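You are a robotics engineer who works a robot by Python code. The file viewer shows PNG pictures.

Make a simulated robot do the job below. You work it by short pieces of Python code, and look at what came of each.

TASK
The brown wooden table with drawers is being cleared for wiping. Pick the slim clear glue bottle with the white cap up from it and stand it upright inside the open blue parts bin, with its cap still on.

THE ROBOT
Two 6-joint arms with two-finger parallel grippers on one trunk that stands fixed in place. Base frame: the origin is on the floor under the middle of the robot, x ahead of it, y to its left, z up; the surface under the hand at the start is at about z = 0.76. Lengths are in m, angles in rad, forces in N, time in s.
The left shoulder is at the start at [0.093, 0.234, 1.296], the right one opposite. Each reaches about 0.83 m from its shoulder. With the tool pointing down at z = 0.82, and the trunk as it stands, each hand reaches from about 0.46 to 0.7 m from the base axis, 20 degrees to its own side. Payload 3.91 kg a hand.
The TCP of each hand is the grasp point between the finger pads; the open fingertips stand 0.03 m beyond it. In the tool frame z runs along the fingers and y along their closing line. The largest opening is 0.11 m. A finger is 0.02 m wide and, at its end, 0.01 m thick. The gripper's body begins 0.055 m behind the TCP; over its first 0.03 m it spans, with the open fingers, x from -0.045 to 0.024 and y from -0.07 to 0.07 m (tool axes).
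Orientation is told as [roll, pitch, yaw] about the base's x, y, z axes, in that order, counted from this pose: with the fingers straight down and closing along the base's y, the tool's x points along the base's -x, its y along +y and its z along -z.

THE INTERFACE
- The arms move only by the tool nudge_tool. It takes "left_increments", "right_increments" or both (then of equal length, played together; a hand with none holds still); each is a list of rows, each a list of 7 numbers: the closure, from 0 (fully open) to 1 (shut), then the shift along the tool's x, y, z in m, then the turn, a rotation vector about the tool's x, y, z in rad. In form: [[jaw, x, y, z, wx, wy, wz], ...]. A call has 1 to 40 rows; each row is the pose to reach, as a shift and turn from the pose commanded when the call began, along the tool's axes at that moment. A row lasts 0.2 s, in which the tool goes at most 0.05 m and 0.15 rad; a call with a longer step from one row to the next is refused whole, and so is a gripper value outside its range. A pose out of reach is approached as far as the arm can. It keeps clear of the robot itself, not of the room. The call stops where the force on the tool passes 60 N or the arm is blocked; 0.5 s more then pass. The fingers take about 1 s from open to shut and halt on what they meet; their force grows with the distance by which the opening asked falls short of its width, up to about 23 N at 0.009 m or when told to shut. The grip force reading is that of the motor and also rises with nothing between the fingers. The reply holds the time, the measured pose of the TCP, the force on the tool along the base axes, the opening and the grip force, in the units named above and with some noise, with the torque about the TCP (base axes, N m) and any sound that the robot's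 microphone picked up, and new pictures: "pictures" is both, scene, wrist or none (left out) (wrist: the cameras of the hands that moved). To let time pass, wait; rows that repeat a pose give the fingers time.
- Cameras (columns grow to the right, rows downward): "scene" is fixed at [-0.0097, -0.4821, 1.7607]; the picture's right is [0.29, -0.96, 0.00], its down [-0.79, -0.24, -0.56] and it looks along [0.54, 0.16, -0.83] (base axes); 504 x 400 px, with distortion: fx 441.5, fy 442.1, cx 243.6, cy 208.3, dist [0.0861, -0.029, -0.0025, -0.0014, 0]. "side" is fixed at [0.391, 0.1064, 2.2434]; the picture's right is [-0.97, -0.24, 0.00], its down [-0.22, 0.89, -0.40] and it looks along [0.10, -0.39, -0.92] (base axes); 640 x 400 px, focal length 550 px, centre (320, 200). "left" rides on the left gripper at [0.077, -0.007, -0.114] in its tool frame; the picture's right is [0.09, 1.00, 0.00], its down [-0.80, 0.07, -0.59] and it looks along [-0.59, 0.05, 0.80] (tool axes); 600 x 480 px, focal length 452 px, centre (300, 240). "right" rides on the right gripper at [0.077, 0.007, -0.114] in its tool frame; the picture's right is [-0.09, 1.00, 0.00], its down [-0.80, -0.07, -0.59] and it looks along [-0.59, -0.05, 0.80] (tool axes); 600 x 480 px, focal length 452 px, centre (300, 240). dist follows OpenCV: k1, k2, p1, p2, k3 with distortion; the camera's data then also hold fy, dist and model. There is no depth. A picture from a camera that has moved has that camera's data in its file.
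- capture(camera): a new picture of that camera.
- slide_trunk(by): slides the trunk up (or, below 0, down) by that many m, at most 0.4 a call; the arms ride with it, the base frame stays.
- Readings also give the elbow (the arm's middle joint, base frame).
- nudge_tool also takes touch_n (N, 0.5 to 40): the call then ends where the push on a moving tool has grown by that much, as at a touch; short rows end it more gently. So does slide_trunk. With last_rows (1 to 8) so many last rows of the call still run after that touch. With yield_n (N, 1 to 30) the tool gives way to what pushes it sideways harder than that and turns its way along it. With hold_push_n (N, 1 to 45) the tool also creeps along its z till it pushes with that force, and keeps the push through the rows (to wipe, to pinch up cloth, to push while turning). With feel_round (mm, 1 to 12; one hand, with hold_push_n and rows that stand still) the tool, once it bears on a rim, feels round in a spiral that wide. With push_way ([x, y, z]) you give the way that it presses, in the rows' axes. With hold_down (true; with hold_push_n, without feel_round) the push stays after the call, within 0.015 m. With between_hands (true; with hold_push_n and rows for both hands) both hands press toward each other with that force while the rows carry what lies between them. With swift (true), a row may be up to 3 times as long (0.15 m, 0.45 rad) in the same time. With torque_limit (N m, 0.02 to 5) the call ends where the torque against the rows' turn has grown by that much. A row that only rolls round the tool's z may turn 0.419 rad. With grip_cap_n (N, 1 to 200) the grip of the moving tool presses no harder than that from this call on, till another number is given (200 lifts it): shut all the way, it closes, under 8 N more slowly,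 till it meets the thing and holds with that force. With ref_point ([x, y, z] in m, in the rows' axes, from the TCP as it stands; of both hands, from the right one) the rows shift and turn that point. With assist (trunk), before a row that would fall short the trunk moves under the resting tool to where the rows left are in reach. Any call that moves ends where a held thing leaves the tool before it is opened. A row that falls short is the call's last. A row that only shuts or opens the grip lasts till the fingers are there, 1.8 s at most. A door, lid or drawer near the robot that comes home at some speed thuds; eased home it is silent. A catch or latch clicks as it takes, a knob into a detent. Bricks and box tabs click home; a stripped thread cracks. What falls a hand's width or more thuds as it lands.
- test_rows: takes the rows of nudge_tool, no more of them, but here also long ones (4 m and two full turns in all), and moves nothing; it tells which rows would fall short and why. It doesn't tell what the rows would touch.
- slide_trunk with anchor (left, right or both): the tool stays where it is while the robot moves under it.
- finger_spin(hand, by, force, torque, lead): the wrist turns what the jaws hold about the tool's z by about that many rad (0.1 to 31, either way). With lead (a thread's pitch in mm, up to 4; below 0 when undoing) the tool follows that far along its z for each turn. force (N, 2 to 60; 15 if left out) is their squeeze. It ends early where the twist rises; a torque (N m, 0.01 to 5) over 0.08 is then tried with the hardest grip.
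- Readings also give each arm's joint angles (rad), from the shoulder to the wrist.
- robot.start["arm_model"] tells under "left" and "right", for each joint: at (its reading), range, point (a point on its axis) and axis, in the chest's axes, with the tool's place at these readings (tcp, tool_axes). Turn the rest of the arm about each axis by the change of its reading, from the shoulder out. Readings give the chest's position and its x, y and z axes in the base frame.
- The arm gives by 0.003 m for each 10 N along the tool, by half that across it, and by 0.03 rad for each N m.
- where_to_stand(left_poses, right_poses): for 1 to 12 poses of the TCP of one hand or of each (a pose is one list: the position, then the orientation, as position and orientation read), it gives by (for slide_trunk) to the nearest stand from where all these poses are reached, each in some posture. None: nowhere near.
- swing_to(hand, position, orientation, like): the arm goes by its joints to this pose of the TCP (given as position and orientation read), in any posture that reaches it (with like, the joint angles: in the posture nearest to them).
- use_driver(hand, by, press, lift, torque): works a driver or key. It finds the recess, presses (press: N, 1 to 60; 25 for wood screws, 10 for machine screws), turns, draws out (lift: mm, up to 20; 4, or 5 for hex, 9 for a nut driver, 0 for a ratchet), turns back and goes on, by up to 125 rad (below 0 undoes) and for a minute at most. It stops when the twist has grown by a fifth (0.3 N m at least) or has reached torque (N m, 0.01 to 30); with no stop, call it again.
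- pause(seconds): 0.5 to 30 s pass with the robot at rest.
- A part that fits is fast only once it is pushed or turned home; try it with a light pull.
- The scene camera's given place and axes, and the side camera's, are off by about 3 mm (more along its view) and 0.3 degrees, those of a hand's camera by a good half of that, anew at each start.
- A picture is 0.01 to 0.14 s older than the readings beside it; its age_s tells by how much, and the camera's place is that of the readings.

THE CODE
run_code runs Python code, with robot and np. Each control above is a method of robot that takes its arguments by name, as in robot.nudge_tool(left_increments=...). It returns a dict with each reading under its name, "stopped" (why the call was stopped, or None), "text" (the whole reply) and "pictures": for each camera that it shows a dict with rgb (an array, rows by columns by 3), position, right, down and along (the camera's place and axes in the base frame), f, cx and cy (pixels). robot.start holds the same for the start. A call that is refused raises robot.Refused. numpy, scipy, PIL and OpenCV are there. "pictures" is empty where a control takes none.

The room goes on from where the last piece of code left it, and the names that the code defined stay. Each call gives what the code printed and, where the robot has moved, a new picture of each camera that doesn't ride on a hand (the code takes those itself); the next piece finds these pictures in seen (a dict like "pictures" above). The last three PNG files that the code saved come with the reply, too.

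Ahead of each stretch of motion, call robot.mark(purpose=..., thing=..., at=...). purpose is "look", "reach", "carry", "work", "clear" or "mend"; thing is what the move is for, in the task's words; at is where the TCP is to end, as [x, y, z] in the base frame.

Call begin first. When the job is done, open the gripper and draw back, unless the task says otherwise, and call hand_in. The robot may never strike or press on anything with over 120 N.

Request:
begin()

```text
The code runs in /workdir/runs/start0.
time_s: 0.0
left_position: [0.6409, 0.2337, 1.0003]
left_orientation: [0.002, 0.002, 0.0]
left_force: [0.3, 0.2, 0.3]
left_torque: [0.01, 0.0, -0.04]
left_grip_width: 0.11
left_grip_force: 0.1
left_joint angles: [0.852, 0.199, 0.0, 1.19, 0.241, -2.019, 0.145]
left_elbow: [0.37, 0.2701, 1.0842]
right_position: [0.3119, -0.3901, 1.0534]
right_orientation: [0.002, 0.003, 0.0]
right_force: [0.5, -0.1, -0.5]
right_torque: [-0.03, 0.03, 0.02]
right_grip_width: 0.1103
right_grip_force: 0.2
right_joint angles: [-0.063, 1.374, 0.0, 2.384, 1.389, -1.669, 0.782]
right_elbow: [0.0884, -0.5764, 1.2211]
trunk travel left (down, up): [-0.785, 0.155]
chest position: [0.0048, -0.001, 1.2907]
chest axes: [[1.0, -0.0002, -0.0037], [0.0002, 1.0, 0.0014], [0.0037, -0.0014, 1.0]]
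at 0 s; pictures: scene, side
```

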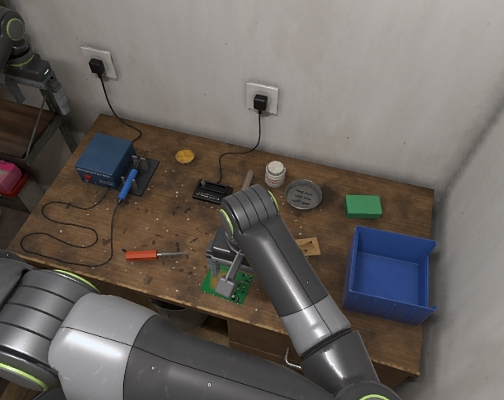

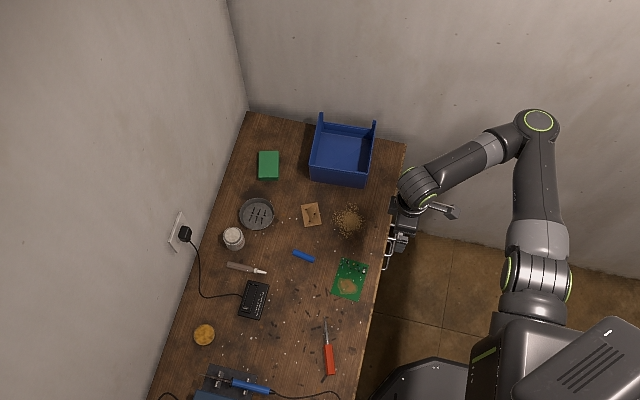

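```python
from PIL import Image
import json
print({k:v for k,v in robot.start.items() if k not in('pictures','text')})
P={}
for c in ['scene','side','left','right']:
    r=robot.capture(camera=c); P[c]=r['pictures'][c]
    print(c,{k:v for k,v in P[c].items() if k!='rgb'})
def crop(p,box,s,name):
    im=Image.fromarray(p['rgb']).crop(box); im=im.resize((im.width*s,im.height*s),Image.BICUBIC); im.save(name)
crop(P['side'],(190,90,410,340),4,'a.png')
Image.fromarray(P['left']['rgb']).save('l.png')
Image.fromarray(P['right']['rgb']).save('r.png')
```

```text
{'stopped': None, 'time_s': 0.0, 'left_position': [0.6409, 0.2337, 1.0003], 'left_orientation': [0.002, 0.002, 0.0], 'left_force': [0.3, 0.2, 0.3], 'left_torque': [0.01, 0.0, -0.04], 'left_grip_width': 0.11, 'left_grip_force': 0.1, 'left_joint angles': [0.852, 0.199, 0.0, 1.19, 0.241, -2.019, 0.145], 'left_elbow': [0.37, 0.2701, 1.0842], 'right_position': [0.3119, -0.3901, 1.0534], 'right_orientation': [0.002, 0.003, 0.0], 'right_force': [0.5, -0.1, -0.5], 'right_torque': [-0.03, 0.03, 0.02], 'right_grip_width': 0.1103, 'right_grip_force': 0.2, 'right_joint angles': [-0.063, 1.374, 0.0, 2.384, 1.389, -1.669, 0.782], 'right_elbow': [0.0884, -0.5764, 1.2211], 'trunk travel left (down, up)': [-0.785, 0.155], 'chest position': [0.0048, -0.001, 1.2907], 'chest axes': [[1.0, -0.0002, -0.0037], [0.0002, 1.0, 0.0014], [0.0037, -0.0014, 1.0]], 'arm_model': {'left': {'at': [0.85242, 0.19949, 0.0, 1.19014, 0.24068, -2.01935, 0.14504], 'range': [[-1.15192, 2.96706], [-0.40143, 2.56563], [0.0, 0.0], [0.03491, 2.51327], [-2.86234, 2.86234], [-2.00713, 2.00713], [-3.00197, 3.00197]], 'point': [[0.0752, 0.1667, 0.0002], [0.0882, 0.2353, 0.0059], [0.1674, 0.2471, -0.062], [0.3653, 0.2711, -0.2058], [0.4569, 0.2625, -0.1824], [0.6322, 0.2368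, -0.0958], [0.6326, 0.2367, -0.1508]], 'axis': [[0.0009, -0.9692, -0.2461], [0.6554, -0.1853, 0.7322], [0.0, 0.0, 0.0], [-0.0372, -0.9762, -0.2137], [-0.8888, 0.1301, -0.4395], [-0.145, -0.9894, 0.0004], [-0.0063, 0.0013, 1.0]], 'slides': [False, False, False, False, False, False, False], 'tcp': [0.6334, 0.2365, -0.2858], 'tool_axes': [[-1.0, 0.0006, -0.0063], [0.0006, 1.0, -0.0013], [0.0063, -0.0013, -1.0]]}, 'right': {'at': [-0.06336, 1.3741, 0.0, 2.3836, 1.38893, -1.66871, 0.78173], 'range': [[-1.15192, 2.96706], [-0.40143, 2.56563], [0.0, 0.0], [0.03491, 2.51327], [-2.86234, 2.86234], [-2.00713, 2.00713], [-3.00197, 3.00197]], 'point': [[0.0752, -0.1632, 0.0007], [0.0741, -0.2332, 0.0008], [0.0713, -0.3362, -0.0195], [0.0847, -0.5768, -0.068], [0.1643, -0.5254, -0.0622], [0.3035, -0.3871, -0.0423], [0.3038, -0.3872, -0.0973]], 'axis': [[-0.0009, -0.9686, 0.2487], [-0.9982, 0.0158, 0.0576], [0.0, 0.0, 0.0], [0.0535, -0.1946, 0.9794], [0.7056, 0.7014, 0.1008], [0.7046, -0.7096, 0.0053], [0.0059, -0.0016, -1.0]], 'slides': [False, False, False, False, False, False, False], 'tcp': [0.3046, -0.3874, -0.2323], 'tool_axes': [[-1.0, -0.0001, -0.0059], [-0.0001, 1.0, -0.0016], [0.0059, -0.0016, -1.0]]}}}
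scene {'position': array([-0.0097, -0.4821,  1.7607]), 'right': array([ 0.2902, -0.957 ,  0.    ]), 'down': array([-0.7925, -0.2403, -0.5606]), 'along': array([ 0.5365,  0.1627, -0.8281]), 'f': 441.5, 'cx': 243.6, 'cy': 208.3, 'fy': 442.1, 'dist': array([ 0.0861, -0.029 , -0.0025, -0.0014,  0.    ]), 'model': 'radial', 'age_s': 0.026}
side {'position': array([0.391 , 0.1064, 2.2434]), 'right': array([-0.9711, -0.2388,  0.    ]), 'down': array([-0.2187,  0.8894, -0.4015]), 'along': array([ 0.0959, -0.3899, -0.9159]), 'f': 549.5, 'cx': 320.0, 'cy': 200.0, 'age_s': 0.016}
left {'position': array([0.5646, 0.2264, 1.1159]), 'right': array([-8.630e-02,  9.963e-01,  8.000e-04]), 'down': array([0.8013, 0.069 , 0.5943]), 'along': array([ 0.592 ,  0.052 , -0.8043]), 'f': 451.8, 'cx': 300.0, 'cy': 240.0, 'age_s': 0.023}
right {'position': array([ 0.2352, -0.3836,  1.1682]), 'right': array([0.0888, 0.996 , 0.0011]), 'down': array([ 0.8023, -0.0722,  0.5926]), 'along': array([ 0.5903, -0.0517, -0.8055]), 'f': 451.8, 'cx': 300.0, 'cy': 240.0, 'age_s': 0.018}
at 0 s; pictures: a.png, l.png, r.png
```

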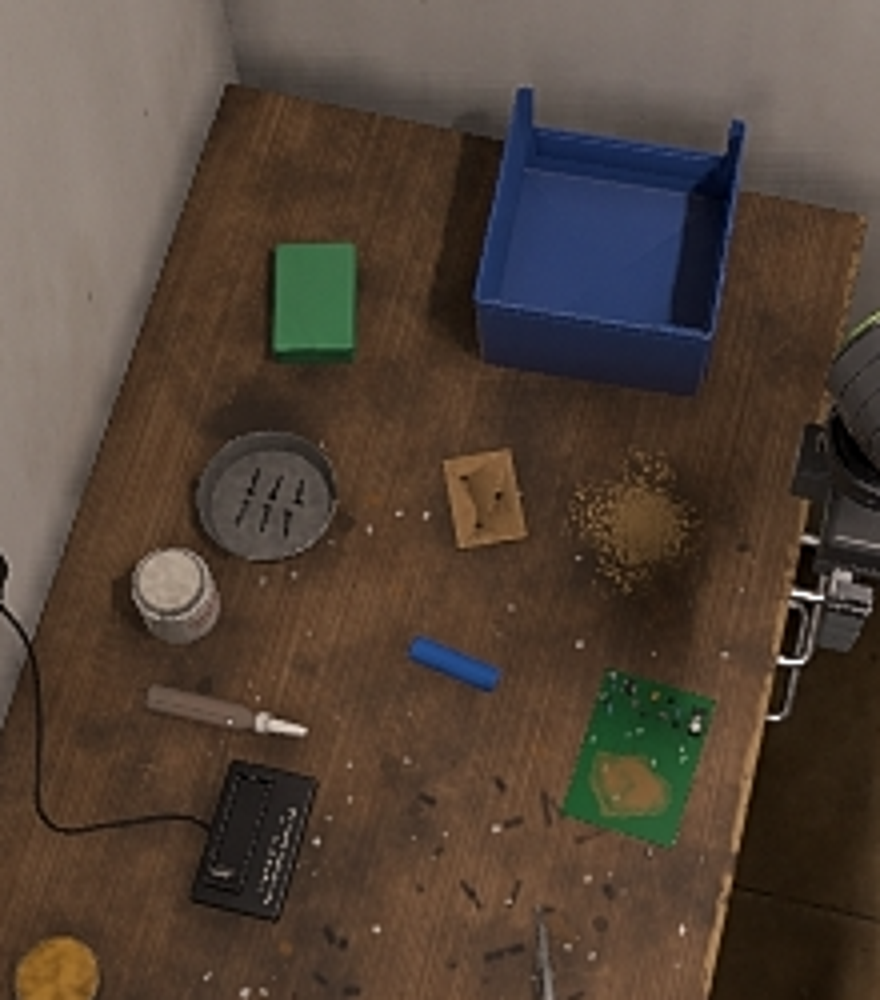

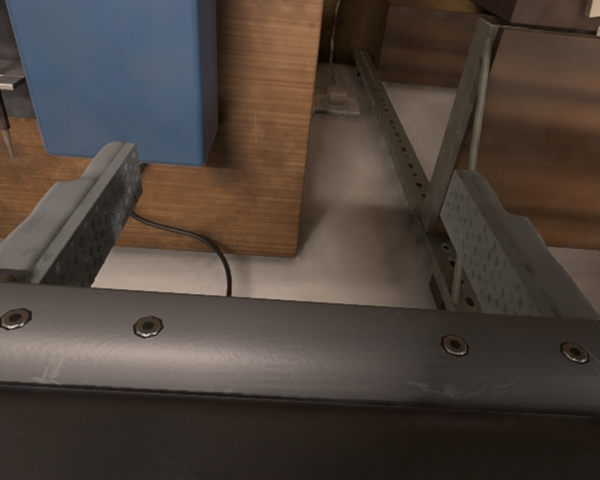

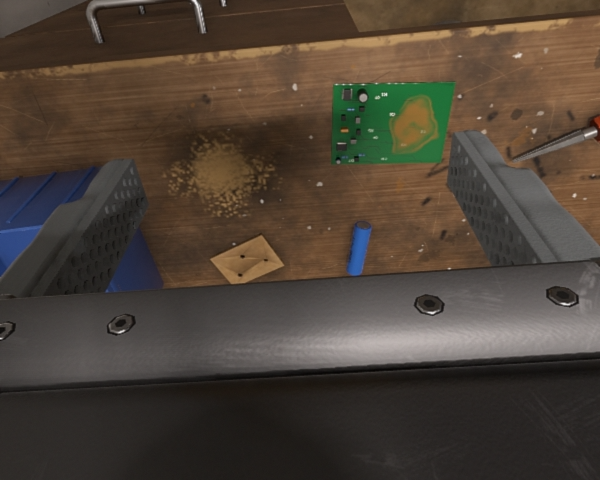

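```python
import cv2
def ray(p,u,v):
    if 'dist' in p:
        K=np.array([[p['f'],0,p['cx']],[0,p['fy'],p['cy']],[0,0,1]])
        x,y=cv2.undistortPoints(np.array([[[u,v]]],float),K,np.array(p['dist'])).ravel()
    else: x,y=(u-p['cx'])/p['f'],(v-p['cy'])/p['f']
    d=np.array(p['along'])+x*np.array(p['right'])+y*np.array(p['down'])
    return np.array(p['position']),d/np.linalg.norm(d)
def onz(p,u,v,z):
    o,d=ray(p,u,v); return o+d*(z-o[2])/d[2]
def tri(*obs):
    A=np.zeros((3,3));b=np.zeros(3);R=[]
    for p,u,v in obs:
        o,d=ray(p,u,v);M=np.eye(3)-np.outer(d,d);A+=M;b+=M@o;R.append((o,M))
    x=np.linalg.solve(A,b); return x,[round(float(np.linalg.norm(M@(x-o))),4) for o,M in R]
def proj(p,X):
    d=np.array(X)-p['position'];x,y,z=d@p['right'],d@p['down'],d@p['along']
    if 'dist' in p:
        K=np.array([[p['f'],0,p['cx']],[0,p['fy'],p['cy']],[0,0,1]])
        return cv2.projectPoints(np.array([[x,y,z]]),np.zeros(3),np.zeros(3),K,np.array(p['dist']))[0].ravel()
    return np.array([p['cx']+p['f']*x/z,p['cy']+p['f']*y/z])
def avg(c,n=8):
    L=[robot.capture(camera=c)['pictures'][c] for _ in range(n)]
    p=dict(L[-1]);p['rgb']=np.mean([l['rgb'] for l in L],0).round().astype(np.uint8);return p
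P['side']=avg('side');P['scene']=avg('scene')
crop(P['side'],(210,220,290,300),12,'a.png')
crop(P['scene'],(200,140,300,220),10,'b.png')
crop(P['scene'],(320,180,460,340),6,'c.png')
```

```text
at 0 s; pictures: a.png, b.png, c.png
```

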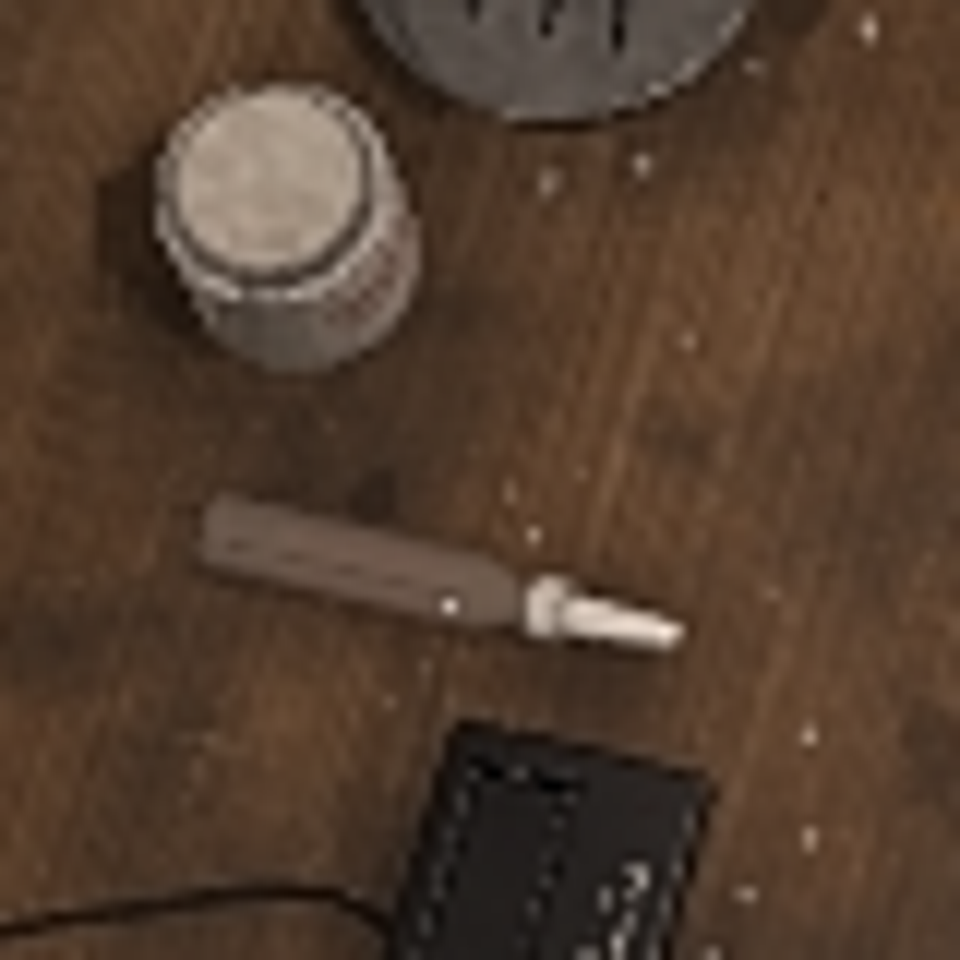

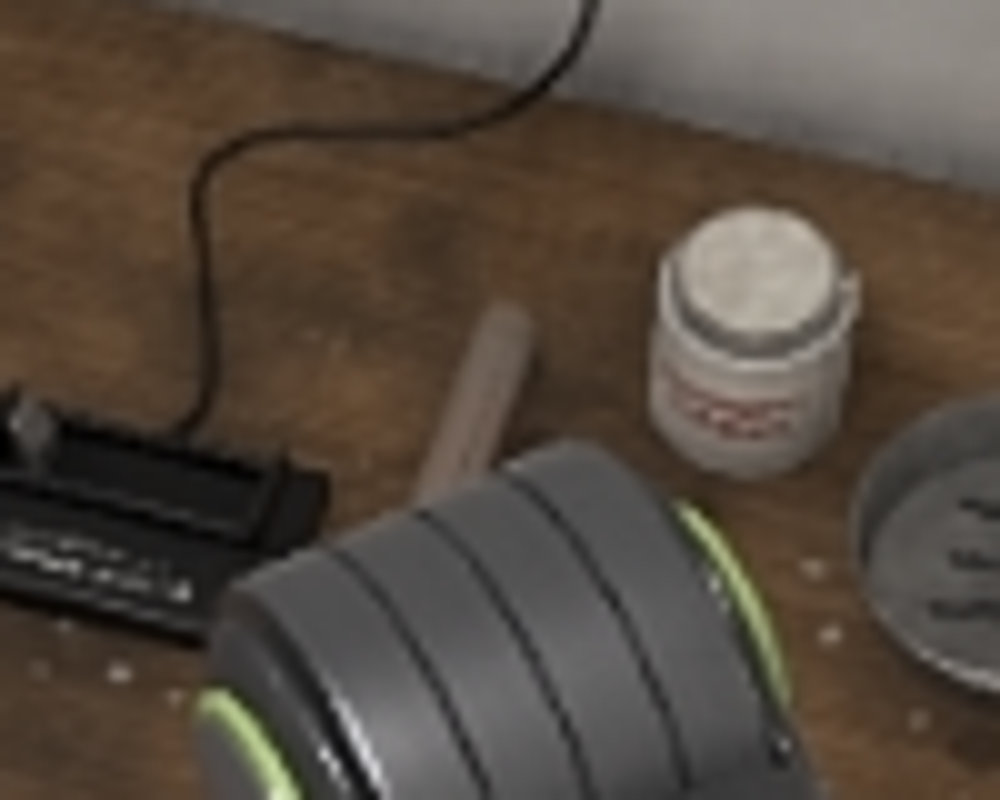

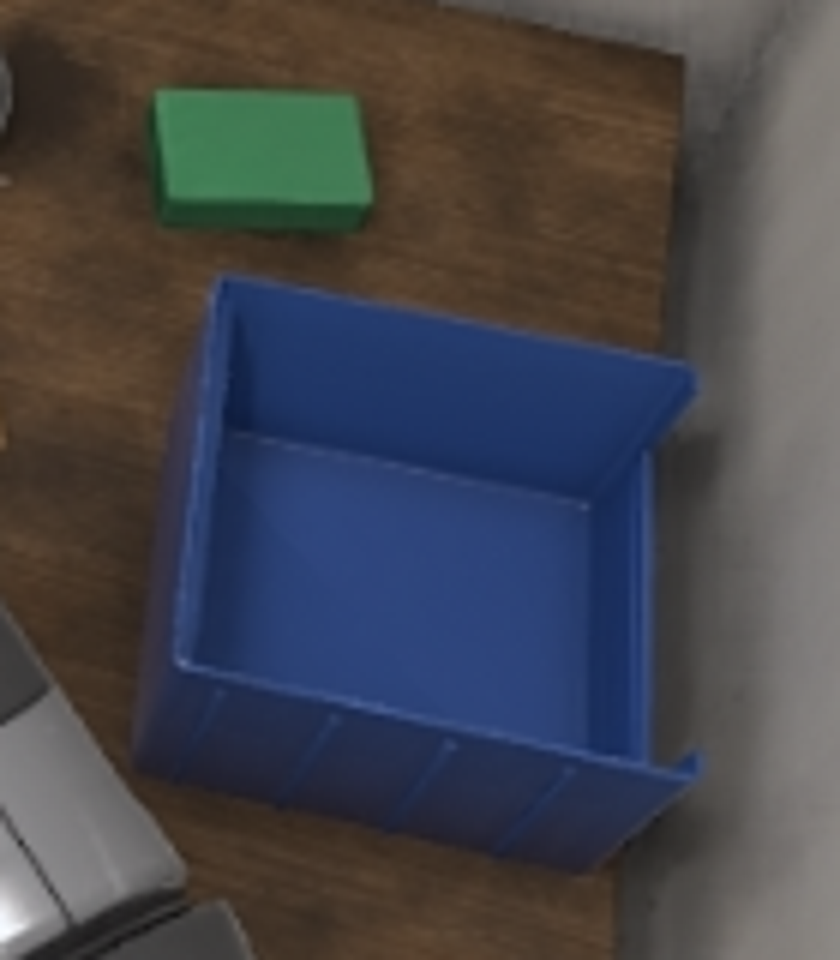

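```python
crop(P['side'],(295,100,395,200),10,'a.png')
S=P['side'];C=P['scene']
def s12(x,y): return (210+x/12-.5,220+y/12-.5)
def c10(x,y): return (200+x/10-.5,140+y/10-.5)
def c6(x,y): return (320+x/6-.5,180+y/6-.5)
def s4(x,y): return (190+x/4-.5,90+y/4-.5)
np.set_printoptions(precision=4,suppress=True)
print('table corner',tri((S,*s4(228,85)),(C,*c6(685,57))))
print('bottle base',tri((S,*s12(205,530)),(C,*c10(510,322))))
print('jar top',tri((S,*s12(268,180)),(C,*c10(758,268))))
for z in (0.76,0.77):
  print('base',onz(S,*s12(205,530),z),'shoulder',onz(S,*s12(490,592),z),'collar',onz(S,*s12(527,603),z),onz(S,*s12(565,610),z),'tip',onz(S,*s12(685,636),z))
  print('w',onz(S,*s12(360,525),z),onz(S,*s12(345,600),z))
print('bin top far-left',tri((S,*s4(476,300)),(C,*c6(220,277))))
print('bin top near-left',tri((S,*s4(712,333)),(C,*c6(180,662))))
print('bin top far-right',tri((S,*s4(522,90)),(C,*c6(695,367))))
print('bin top near-right',tri((S,*s4(742,123)),(C,*c6(698,778))))
print('bin floor far-right',tri((S,*s4(528,168)),(C,*c6(587,505))))
print('bin bot near-left',tri((S,*s4(697,393)),(C,*c6(135,768))))
print('black box',[onz(S,*s4(*q),0.78) for q in [(233,762),(317,778),(277,918),(192,900)]])
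print('table', [onz(S,*s4(*q),0.76) for q in [(228,85),(865,215),(705,990),(0,730)]])
print('pcb',tri((S,*s4(715,700)),(P['right'],333,84)),tri((S,*s4(672,846)),(P['right'],455,82)),tri((S,*s4(563,815)),(P['right'],441,163)))
```

```text
table corner (array([ 0.8464, -0.7691,  0.7655]), [0.0025, 0.0025])
bottle base (array([ 0.7512, -0.2701,  0.7778]), [0.0019, 0.0019])
jar top (array([ 0.7503, -0.3401,  0.8274]), [0.0019, 0.0019])
base [ 0.7542 -0.2732  0.76  ] shoulder [ 0.6852 -0.2747  0.76  ] collar [ 0.6761 -0.2742  0.76  ] [ 0.667  -0.2747  0.76  ] tip [ 0.6382 -0.2754  0.76  ]
w [ 0.7194 -0.283   0.76  ] [ 0.7174 -0.2648  0.76  ]
base [ 0.7518 -0.2706  0.77  ] shoulder [ 0.6832 -0.2721  0.77  ] collar [ 0.6742 -0.2716  0.77  ] [ 0.6652 -0.2721  0.77  ] tip [ 0.6365 -0.2728  0.77  ]
w [ 0.7172 -0.2803  0.77  ] [ 0.7152 -0.2623  0.77  ]
bin top far-left (array([ 0.592 , -0.5745,  0.8758]), [0.0012, 0.0012])
bin top near-left (array([ 0.4258, -0.5858,  0.8795]), [0.0002, 0.0002])
bin top far-right (array([ 0.6021, -0.7497,  0.8773]), [0.002, 0.002])
bin top near-right (array([ 0.44  , -0.763 ,  0.8707]), [0.0005, 0.0005])
bin floor far-right (array([ 0.5958, -0.7451,  0.7737]), [0.0004, 0.0004])
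bin bot near-left (array([ 0.4291, -0.5886,  0.7736]), [0.0002, 0.0002])
black box [array([ 0.679 , -0.2376,  0.78  ]), array([ 0.6202, -0.2405,  0.78  ]), array([ 0.6198, -0.1427,  0.78  ]), array([ 0.6781, -0.1406,  0.78  ])]
table [array([ 0.8467, -0.7697,  0.76  ]), array([ 0.3349, -0.7741,  0.76  ]), array([ 0.3334, -0.1681,  0.76  ]), array([ 0.8472, -0.2254,  0.76  ])]
pcb (array([ 0.3667, -0.3658,  0.7563]), [0.0014, 0.0014]) (array([ 0.374 , -0.2569,  0.759 ]), [0.0014, 0.0014]) (array([ 0.4525, -0.2609,  0.7589]), [0.0001, 0.0001])
at 0 s; pictures: a.png
```

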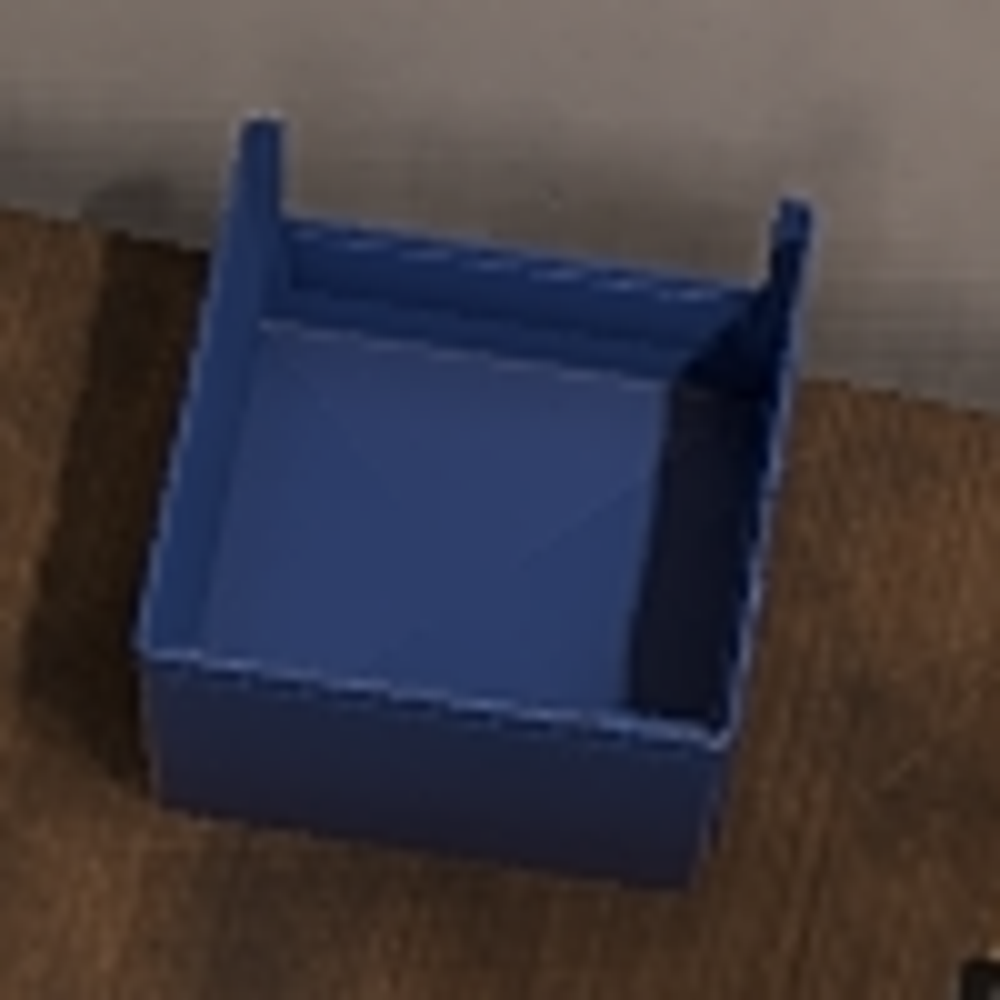

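```python
from scipy.spatial.transform import Rotation as Rot
from PIL import ImageDraw
R0=np.diag([-1.,1,-1])
def Rof(o): return Rot.from_euler('xyz',o).as_matrix()@R0
def oof(R): return Rot.from_matrix(R@R0.T).as_euler('xyz')
p0=np.array(robot.start['right_position']);Rs=Rof(robot.start['right_orientation'])
def cropm(p,box,s,name,pts=[],lines=[]):
    im=Image.fromarray(p['rgb']).crop(box); im=im.resize((im.width*s,im.height*s),Image.BICUBIC)
    im=im.point(lambda v:int(255*(v/255)**0.7))
    d=ImageDraw.Draw(im)
    f=lambda X:tuple((proj(p,X)+.5-np.array(box[:2]))*s)
    for X in pts:
        u,v=f(X); d.ellipse((u-3,v-3,u+3,v+3),outline='red')
    for a,b in lines: d.line([f(a),f(b)],fill='yellow')
    im.save(name)
pts=[p0+Rs@np.array(q) for q in [(0,0,0),(0.077,0.007,-0.114),(0,.055,.03),(0,-.055,.03),(0,0,-.19)]]
import itertools
cs=list(itertools.product((-.045,.024),(-.07,.07),(-.055,-.085)))
ls=[(p0+Rs@np.array(a),p0+Rs@np.array(b)) for a in cs for b in cs if sum(np.array(a)!=np.array(b))==1]
cropm(S,(370,155,480,275),8,'a.png',pts,ls)
cropm(C,(190,180,300,310),8,'b.png',pts,ls)
P['right']=avg('right');crop(P['right'],(0,0,600,480),2,'c.png')
```

```text
at 0 s; pictures: a.png, b.png, c.png
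```

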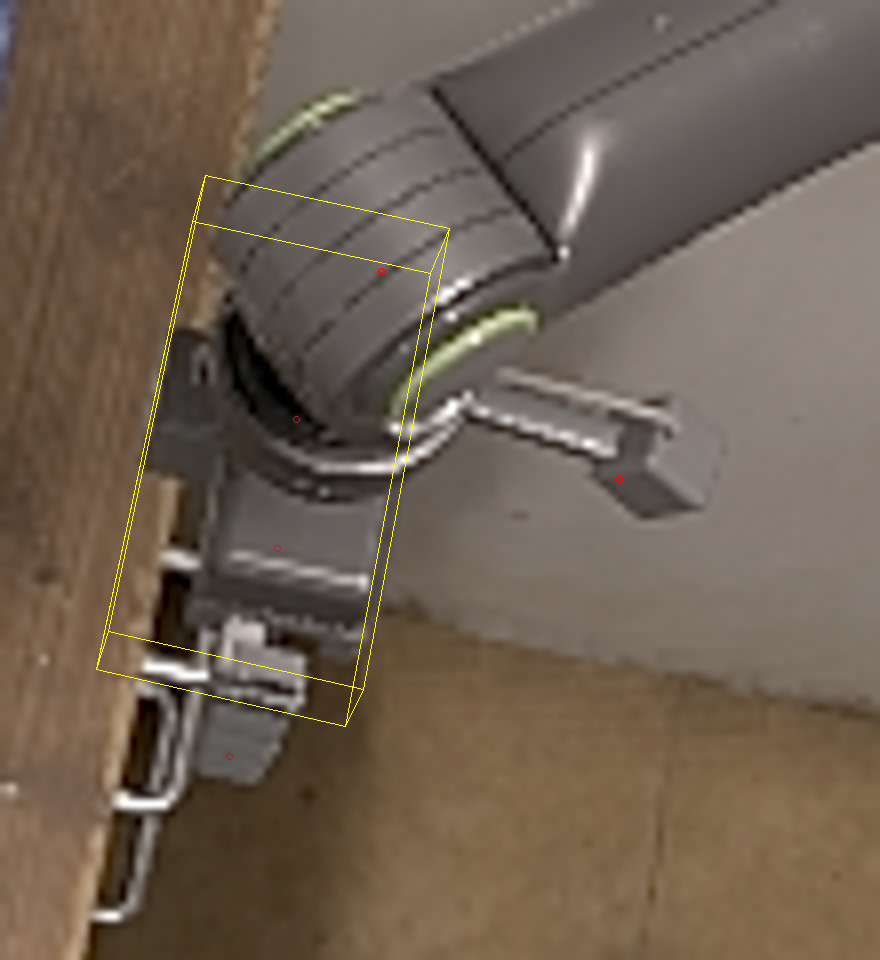

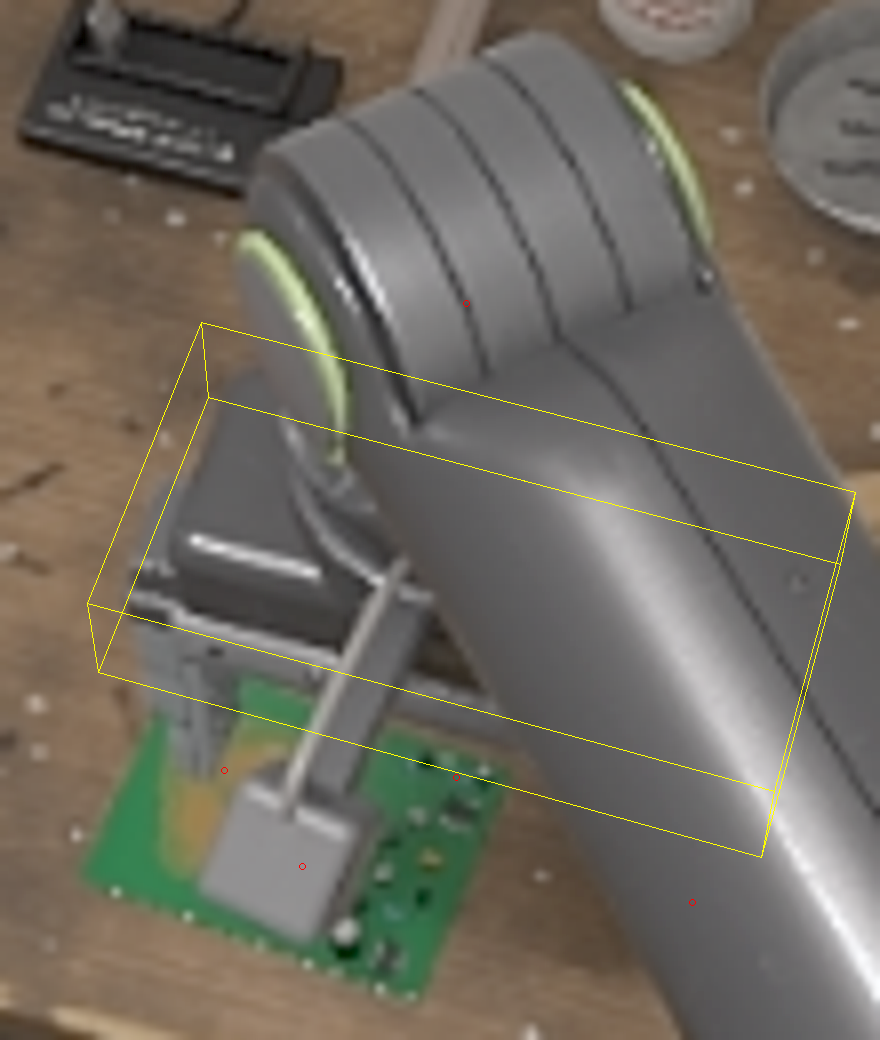

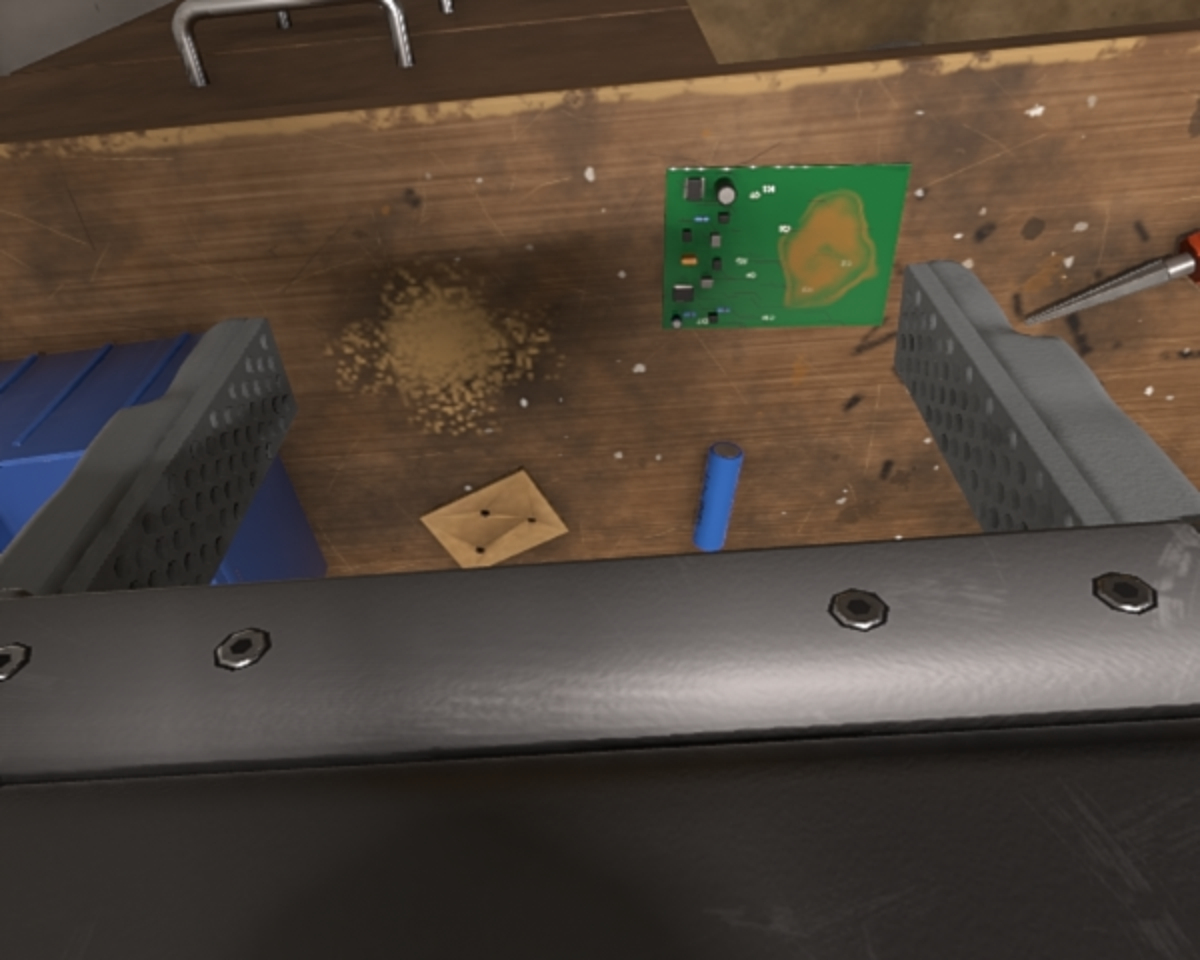

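```python
W=P['right']
def tool_y(p,pos,R,u,v,y):
    o,d=ray(p,u,v);o=R.T@(o-pos);d=R.T@d;return o+d*(y-o[1])/d[1]
def tool_x(p,pos,R,u,v,x):
    o,d=ray(p,u,v);o=R.T@(o-pos);d=R.T@d;return o+d*(x-o[0])/d[0]
for q in [(907,267),(893,368),(985,530),(1075,525)]: print('+y pad',tool_y(W,p0,Rs,q[0]/2,q[1]/2,.055))
for q in [(268,320),(297,408),(210,582),(85,590)]: print('-y pad',tool_y(W,p0,Rs,q[0]/2,q[1]/2,-.055))
for q in [(962,265),(1015,333),(1060,338),(1198,490)]: print('outer',tool_x(W,p0,Rs,q[0]/2,q[1]/2,.011))
print('box corners',tri((S,*s12(458,720)),(C,*c10(328,470))))
print('box',onz(C,*c10(328,470),0.775),onz(C,*c10(322,540),0.76),onz(S,*s12(458,720),.775),onz(S,*s12(718,783),.775))
def Rg(th,yaw): return Rof([0,-th,yaw])
def rows_to(pc,Rc,poses,jaws):
    return [[float(j)]+list(map(float,Rc.T@(p-pc)))+list(map(float,Rot.from_matrix(Rc.T@R).as_rotvec())) for (p,R),j in zip(poses,jaws)]
th=np.radians(52)
Rpick=Rg(th,0.02); Rplace=Rg(th-np.pi/2,np.pi/2+0.065)
print(Rpick,Rplace)
poses=[(np.array([0.63,-0.272,0.86]),Rpick),(np.array([0.685,-0.271,0.788]),Rpick),(np.array([0.66,-0.29,0.92]),Rpick),(np.array([0.515,-0.66,0.98]),Rplace),(np.array([0.515,-0.68,0.835]),Rplace)]
print(robot.test_rows(right_increments=rows_to(p0,Rs,poses,[0.6]*5))['text'])
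print(robot.where_to_stand(right_poses=[list(p)+list(oof(R)) for p,R in poses])['text'])
```

```text
+y pad [0.0076 0.055  0.0364]
+y pad [-0.0135  0.055   0.0376]
+y pad [-0.0117  0.055  -0.0132]
+y pad [ 0.0068  0.055  -0.0345]
-y pad [ 0.0135 -0.055   0.0234]
-y pad [-0.0037 -0.055   0.0231]
-y pad [-0.004 -0.055 -0.022]
-y pad [ 0.0143 -0.055  -0.0429]
outer [0.011  0.0614 0.0281]
outer [0.011  0.0613 0.0036]
outer [0.011  0.0667 0.0012]
outer [ 0.011   0.0672 -0.0348]
box corners (array([ 0.6797, -0.2388,  0.7869]), [0.002, 0.002])
box [ 0.6899 -0.237   0.775 ] [ 0.6768 -0.2391  0.76  ] [ 0.6806 -0.24    0.775 ] [ 0.6188 -0.2401  0.775 ]
[[-0.6155 -0.02    0.7879]
 [-0.0123  0.9998  0.0158]
 [-0.788   0.     -0.6157]] [[ 0.0512 -0.9979  0.04  ]
 [-0.7863 -0.065  -0.6144]
 [ 0.6157  0.     -0.788 ]]
every row is in reach
by: -0.2
at 0 s; pictures: scene, side
```

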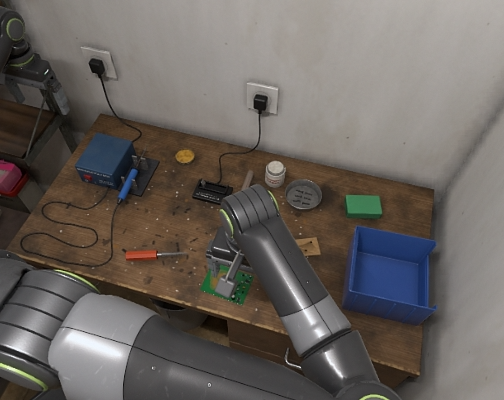

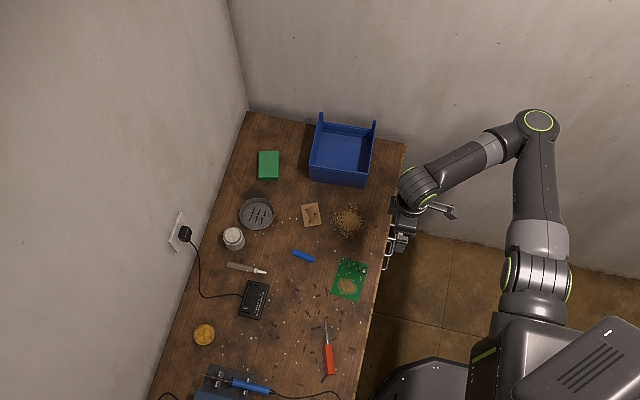

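```python
from scipy.optimize import least_squares
from scipy.spatial.transform import Slerp
M=robot.start['arm_model']['right']
chest=np.array(robot.start['chest position']);CA=np.array(robot.start['chest axes']).T
def fk(q,dz=0):
    R=np.eye(3);t=np.zeros(3);pts=[]
    for i in range(7):
        a=np.array(M['axis'][i]);p=np.array(M['point'][i]);pts.append(R@p+t)
        Ri=Rot.from_rotvec(a*(q[i]-M['at'][i])).as_matrix()
        t=R@(p-Ri@p)+t;R=R@Ri
    c=chest+[0,0,dz]
    return c+CA@(R@np.array(M['tcp'])+t),CA@R@np.array(M['tool_axes']).T,[c+CA@p for p in pts]
idx=[0,1,3,4,5,6];rg=np.array(M['range'])[idx]
def ik(p,R,q0,dz=0):
    def f(x):
        q=np.zeros(7);q[idx]=x;pp,RR,_=fk(q,dz)
        return np.r_[pp-p,0.2*Rot.from_matrix(RR@R.T).as_rotvec()]
    s=least_squares(f,np.clip(np.array(q0)[idx],rg[:,0]+1e-4,rg[:,1]-1e-4),bounds=(rg[:,0],rg[:,1]))
    q=np.zeros(7);q[idx]=s.x;return q,np.linalg.norm(s.fun)
print(fk(M['at'])[0],p0)
def show(poses,q,pc,Rc,n=5,dz=0):
    for p,R in poses:
        sl=Slerp([0,1],Rot.from_matrix([Rc,R]))
        for s in np.linspace(0,1,n+1)[1:]:
            q,e=ik(pc+(p-pc)*s,sl(s).as_matrix(),q,dz);print(np.round(q,2),round(e,4),fk(q,dz)[2][3].round(2),fk(q,dz)[2][5].round(2))
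        print();pc,Rc=p,R
show(poses,M['at'],p0,Rs)
```

```text
[ 0.3085 -0.3881  1.0567] [ 0.3119 -0.3901  1.0534]
[ 0.07  0.91  0.    2.29  0.98 -1.89  0.59] 0.0 [ 0.12 -0.51  1.08] [ 0.34 -0.37  1.2 ]
[ 0.11  0.61  0.    2.17  0.61 -1.81  0.36] 0.0 [ 0.14 -0.43  1.01] [ 0.37 -0.34  1.15]
[ 0.13  0.4   0.    1.99  0.36 -1.55  0.18] 0.0 [ 0.15 -0.37  0.97] [ 0.4  -0.32  1.1 ]
[ 0.17  0.25  0.    1.76  0.21 -1.2   0.08] 0.0 [ 0.16 -0.32  0.96] [ 0.44 -0.3   1.04]
[ 0.25  0.16  0.    1.45  0.13 -0.79  0.03] 0.0 [ 0.19 -0.28  0.96] [ 0.48 -0.28  0.98]

[ 0.28  0.15  0.    1.36  0.14 -0.73  0.03] 0.0 [ 0.2  -0.28  0.96] [ 0.49 -0.27  0.96]
[ 0.32  0.15  0.    1.26  0.14 -0.66  0.02] 0.0 [ 0.21 -0.28  0.97] [ 0.5  -0.27  0.95]
[ 0.35  0.15  0.    1.15  0.15 -0.59  0.01] 0.0 [ 0.23 -0.28  0.97] [ 0.51 -0.27  0.93]
[ 0.4   0.15  0.    1.04  0.16 -0.52 -0.  ] 0.0 [ 0.24 -0.28  0.98] [ 0.52 -0.27  0.92]
[ 0.45  0.15  0.    0.91  0.18 -0.44 -0.02] 0.0 [ 0.26 -0.27  0.99] [ 0.54 -0.27  0.9 ]

[ 0.41  0.16  0.    1.06  0.17 -0.56 -0.  ] 0.0 [ 0.24 -0.28  0.98] [ 0.53 -0.28  0.93]
[ 0.38  0.17  0.    1.19  0.17 -0.66  0.01] 0.0 [ 0.24 -0.29  0.98] [ 0.53 -0.28  0.96]
[ 0.37  0.19  0.    1.3   0.17 -0.75  0.03] 0.0 [ 0.23 -0.29  0.98] [ 0.52 -0.29  0.98]
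[ 0.36  0.21  0.    1.4   0.18 -0.84  0.04] 0.0 [ 0.23 -0.3   0.98] [ 0.52 -0.29  1.01]
[ 0.35  0.23  0.    1.49  0.19 -0.93  0.06] 0.0 [ 0.23 -0.31  0.98] [ 0.51 -0.29  1.04]

[ 0.38  0.45  0.    1.51  0.42 -1.22 -0.3 ] 0.0 [ 0.23 -0.38  1.01] [ 0.51 -0.37  1.08]
[ 0.42  0.61  0.    1.46  0.52 -1.45 -0.66] 0.0 [ 0.24 -0.42  1.04] [ 0.52 -0.42  1.12]
[ 0.46  0.71  0.    1.37  0.47 -1.6  -1.06] 0.0 [ 0.24 -0.45  1.07] [ 0.53 -0.47  1.14]
[ 0.46  0.78  0.    1.29  0.32 -1.65 -1.47] 0.0 [ 0.24 -0.47  1.08] [ 0.52 -0.51  1.14]
[ 0.42  0.84  0.    1.23  0.14 -1.58 -1.85] 0.0 [ 0.22 -0.49  1.09] [ 0.51 -0.54  1.13]

[ 0.42  0.81  0.    1.16  0.11 -1.5  -1.84] 0.0 [ 0.23 -0.48  1.08] [ 0.51 -0.55  1.1 ]
[ 0.42  0.77  0.    1.07  0.08 -1.42 -1.84] 0.0 [ 0.23 -0.47  1.08] [ 0.51 -0.55  1.07]
[ 0.43  0.74  0.    0.97  0.05 -1.33 -1.83] 0.0 [ 0.23 -0.46  1.07] [ 0.51 -0.56  1.04]
[ 0.45  0.71  0.    0.85  0.01 -1.22 -1.82] 0.0 [ 0.24 -0.45  1.07] [ 0.51 -0.56  1.01]
[ 0.49  0.68  0.    0.69 -0.02 -1.1  -1.81] 0.0 [ 0.26 -0.44  1.07] [ 0.51 -0.56  0.98]
at 0 s; pictures: none, as the robot has not moved
```

```python
cmd_p=p0.copy();cmd_R=Rs.copy()
def ease(s): return 0.5-0.5*np.cos(np.pi*s)
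def play(poses,jaws,**kw):
    global cmd_p,cmd_R,last
    last=robot.nudge_tool(right_increments=rows_to(cmd_p,cmd_R,poses,jaws),**kw)
    if last['stopped']:
        cmd_p=np.array(last['right_position']);cmd_R=Rof(last['right_orientation'])
    else: cmd_p,cmd_R=poses[-1][0].copy(),poses[-1][1].copy()
    print('\n'.join(l for l in last['text'].split('\n') if not l.startswith('left')));print('stopped',last['stopped'])
    return last
def line(p,R,n,j0,j1,ez=True):
    sl=Slerp([0,1],Rot.from_matrix([cmd_R,R]));ss=np.linspace(0,1,n+1)[1:]
    if ez: ss=ease(ss)
    return [(cmd_p+(np.array(p)-cmd_p)*s,sl(min(s,1)).as_matrix()) for s in ss],[j0+(j1-j0)*s for s in ss]
pre=np.array([0.668,-0.272,0.828])
robot.mark(purpose='reach',thing='slim clear glue bottle with the white cap',at=[0.687,-0.272,0.788])
play(*line(pre,Rpick,16,0,0.68))
W1=avg('right');p1=np.array(last['right_position']);R1=Rof(last['right_orientation'])
crop(W1,(100,0,500,320),3,'a.png')
```

```text
time_s: 4.3
right_position: [0.6659, -0.2731, 0.8302]
right_orientation: [-0.004, -0.902, 0.028]
right_force: [0.9, 0.9, -0.7]
right_torque: [0.01, 0.0, -0.02]
right_grip_width: 0.0351
right_grip_force: 0.1
right_joint angles: [0.347, 0.155, 0.0, 1.222, 0.148, -0.653, 0.012]
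right_elbow: [0.2221, -0.2836, 0.971]
right joints allow a turn about the tool's z of: [2.967, -2.967]
trunk travel left (down, up): [-0.785, 0.155]
chest position: [0.0058, -0.0004, 1.2905]
chest axes: [[1.0, 0.0, -0.0047], [0.0, 1.0, 0.0002], [0.0047, -0.0002, 1.0]]
stopped None
at 4 s; pictures: scene, side, a.png
```

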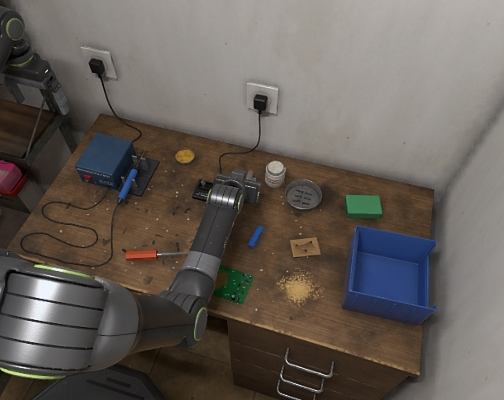

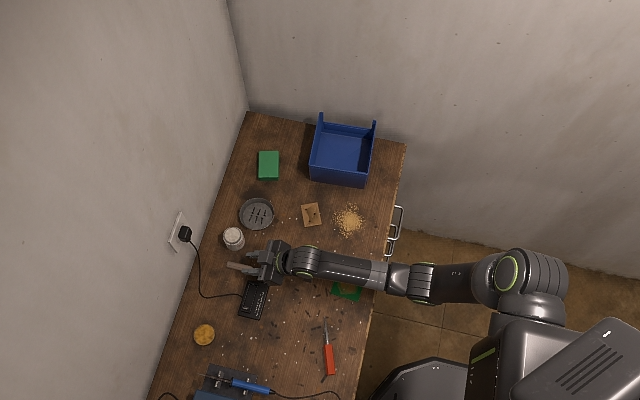

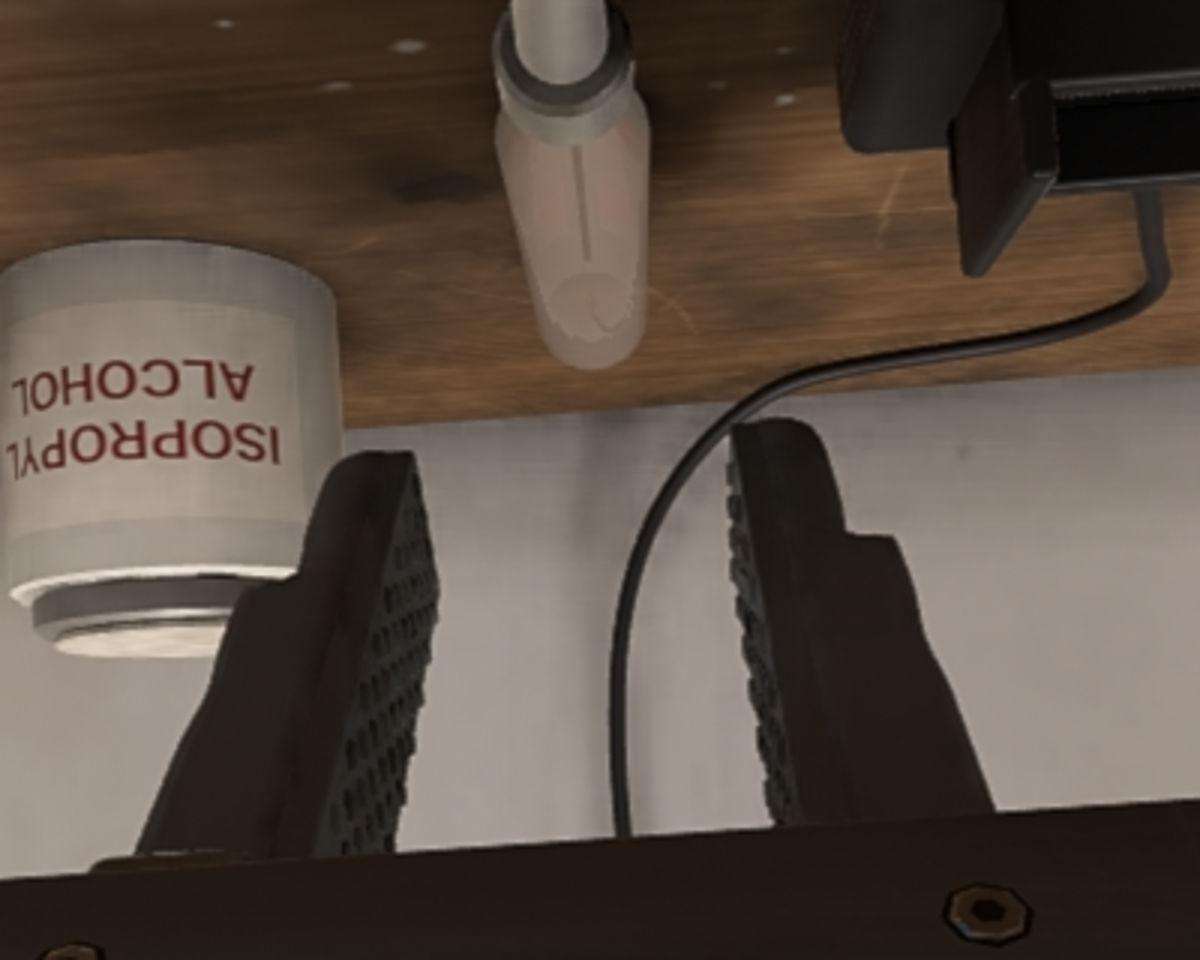

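```python
def w3(x,y): return (100+x/3-.5,y/3-.5)
# nominal camera in the tool frame
cp=R1.T@(W1['position']-p1);cA=R1.T@np.array([W1['right'],W1['down'],W1['along']]).T
print(cp,cA.T, Rs.T@(W['position']-p0))
obs=[((1,.05515),(907/2-.5,267/2-.5)),((-1,.05515),(893/2-.5,368/2-.5)),((1,-.05515),(268/2-.5,320/2-.5)),((-1,-.05515),(297/2-.5,408/2-.5)),
     ((1,.01755),w3(732,425)),((1,-.01755),w3(413,452)),((-1,-.01755),w3(440,590)),((-1,.01755),w3(729,570))]
def res(x):
    A=Rot.from_rotvec(x[3:6]).as_matrix()@cA;o=cp+x[:3];r=[]
    for (sx,y),(u,v) in obs:
        c=A.T@(np.array([sx*(0.0095+x[6]),y,0.03+x[7]])-o);r+=[300+451.8*c[0]/c[2]-u,240+451.8*c[1]/c[2]-v]
    return np.r_[np.array(r)/1.0,x[:3]/0.0018,x[3:6]/0.003,x[6]/0.001,x[7]/0.0007]
s=least_squares(res,np.zeros(8));cal=s.x;print(cal,s.fun[:16].round(1),res(np.zeros(8))[:16].round(1))
def fix(p,R):
    q=dict(p);q['position']=p['position']+R@cal[:3];D=Rot.from_rotvec(R@cal[3:6]).as_matrix()
    for k in('right','down','along'): q[k]=D@p[k]
    return q
Wf=fix(W1,R1);W0=fix(W,Rs)
print('base centre',tri((Wf,*w3(594,318)),(S,*s12(205,530))))
print('collar top centre',tri((Wf,*w3(563,45)),(S,*s12(565,610))))
print('specks',tri((Wf,*w3(408,46)),(S,*s12(533,534))),tri((Wf,*w3(337,86)),(S,*s12(511,491))),tri((Wf,*w3(223,23)),(S,*s12(688,342))),tri((Wf,*w3(785,100)),(S,*s12(390,700))))
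print('pcb',tri((S,*s4(715,700)),(W0,333,84)),tri((S,*s4(672,846)),(W0,455,82)),tri((S,*s4(563,815)),(W0,441,163)))
for z in(0.767,0.769,0.771):
  print(z,'base',onz(Wf,*w3(594,318),z),'edges',onz(Wf,*w3(540,320),z),onz(Wf,*w3(647,312),z),onz(Wf,*w3(497,140),z),onz(Wf,*w3(651,128),z),'collar',onz(Wf,*w3(563,45),z))
print('box foot',onz(Wf,*w3(838,85),.76),'box top',tri((Wf,*w3(970,275)),(C,*c10(328,470)),(S,*s12(458,720))))
```

```text
[ 0.0768  0.0083 -0.113 ] [[-0.0903  0.9959 -0.0002]
 [-0.7995 -0.0726 -0.5964]
 [-0.594  -0.0536  0.8027]] [ 0.077   0.0067 -0.1146]
[-0.0013  0.0012 -0.0004  0.001  -0.0007 -0.0032 -0.0001  0.0001] [-0.2 -0.1  0.9 -1.6 -1.  -0.7 -0.   0.8 -2.6  0.8  1.8  0.   1.4  0.7
  0.1  0.2] [3.5 3.4 4.5 2.  3.3 3.7 4.2 5.3 1.3 4.6 5.9 4.1 5.4 4.9 3.9 4.1]
base centre (array([ 0.7522, -0.2706,  0.7678]), [0.0005, 0.0005])
collar top centre (array([ 0.6652, -0.2713,  0.7688]), [0.0011, 0.0011])
specks (array([ 0.6795, -0.2892,  0.7597]), [0.0013, 0.0013]) (array([ 0.6876, -0.2987,  0.7592]), [0.0009, 0.0009]) (array([ 0.6563, -0.321 ,  0.7723]), [0.019, 0.019]) (array([ 0.7002, -0.244 ,  0.7591]), [0.0006, 0.0006])
pcb (array([ 0.3669, -0.3646,  0.7604]), [0.0012, 0.0012]) (array([ 0.3742, -0.2563,  0.7618]), [0.0012, 0.0012]) (array([ 0.4523, -0.2602,  0.7618]), [0.0001, 0.0001])
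0.767 base [ 0.7543 -0.2701  0.767 ] edges [ 0.7532 -0.2791  0.767 ] [ 0.7532 -0.2612  0.767 ] [ 0.6877 -0.2792  0.767 ] [ 0.6877 -0.261   0.767 ] collar [ 0.6678 -0.2702  0.767 ]
0.769 base [ 0.7482 -0.27    0.769 ] edges [ 0.7472 -0.2787  0.769 ] [ 0.7472 -0.2614  0.769 ] [ 0.6834 -0.2789  0.769 ] [ 0.6835 -0.2612  0.769 ] collar [ 0.664  -0.2702  0.769 ]
0.771 base [ 0.7422 -0.2699  0.771 ] edges [ 0.7412 -0.2784  0.771 ] [ 0.7412 -0.2615  0.771 ] [ 0.6792 -0.2786  0.771 ] [ 0.6792 -0.2613  0.771 ] collar [ 0.6603 -0.2701  0.771 ]
box foot [ 0.6951 -0.2374  0.76  ] box top (array([ 0.677 , -0.2352,  0.7914]), [0.007, 0.006, 0.001])
at 4 s; pictures: none, as the robot has not moved
```

```python
for i in range(4):
    r=robot.capture(camera='right');print({k:v for k,v in r.items() if k.startswith('right_p') or k.startswith('right_o') or k=='time_s'},r['pictures']['right']['position'],r['pictures']['right']['along'],r['pictures']['right']['right'])
print(r['text'])
chest=np.array(last['chest position']);CA=np.array(last['chest axes']).T
pp,RR,_=fk(last['right_joint angles']);print(pp,oof(RR))
print(cmd_p,oof(cmd_R))
```

```text
{} [ 0.5295 -0.2682  0.84  ] [ 0.9991 -0.0289 -0.0315] [0.031  0.9972 0.0685]
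{} [ 0.5295 -0.2682  0.84  ] [ 0.9991 -0.0289 -0.0315] [0.031  0.9972 0.0685]
{} [ 0.5295 -0.2682  0.84  ] [ 0.9991 -0.0289 -0.0315] [0.031  0.9972 0.0685]
{} [ 0.5295 -0.2682  0.84  ] [ 0.9991 -0.0289 -0.0315] [0.031  0.9972 0.0685]
taken
[ 0.6635 -0.2719  0.8334] [-0.0069 -0.9085  0.0296]
[ 0.668 -0.272  0.828] [ 0.     -0.9076  0.02  ]
at 4 s; pictures: none, as the robot has not moved
```

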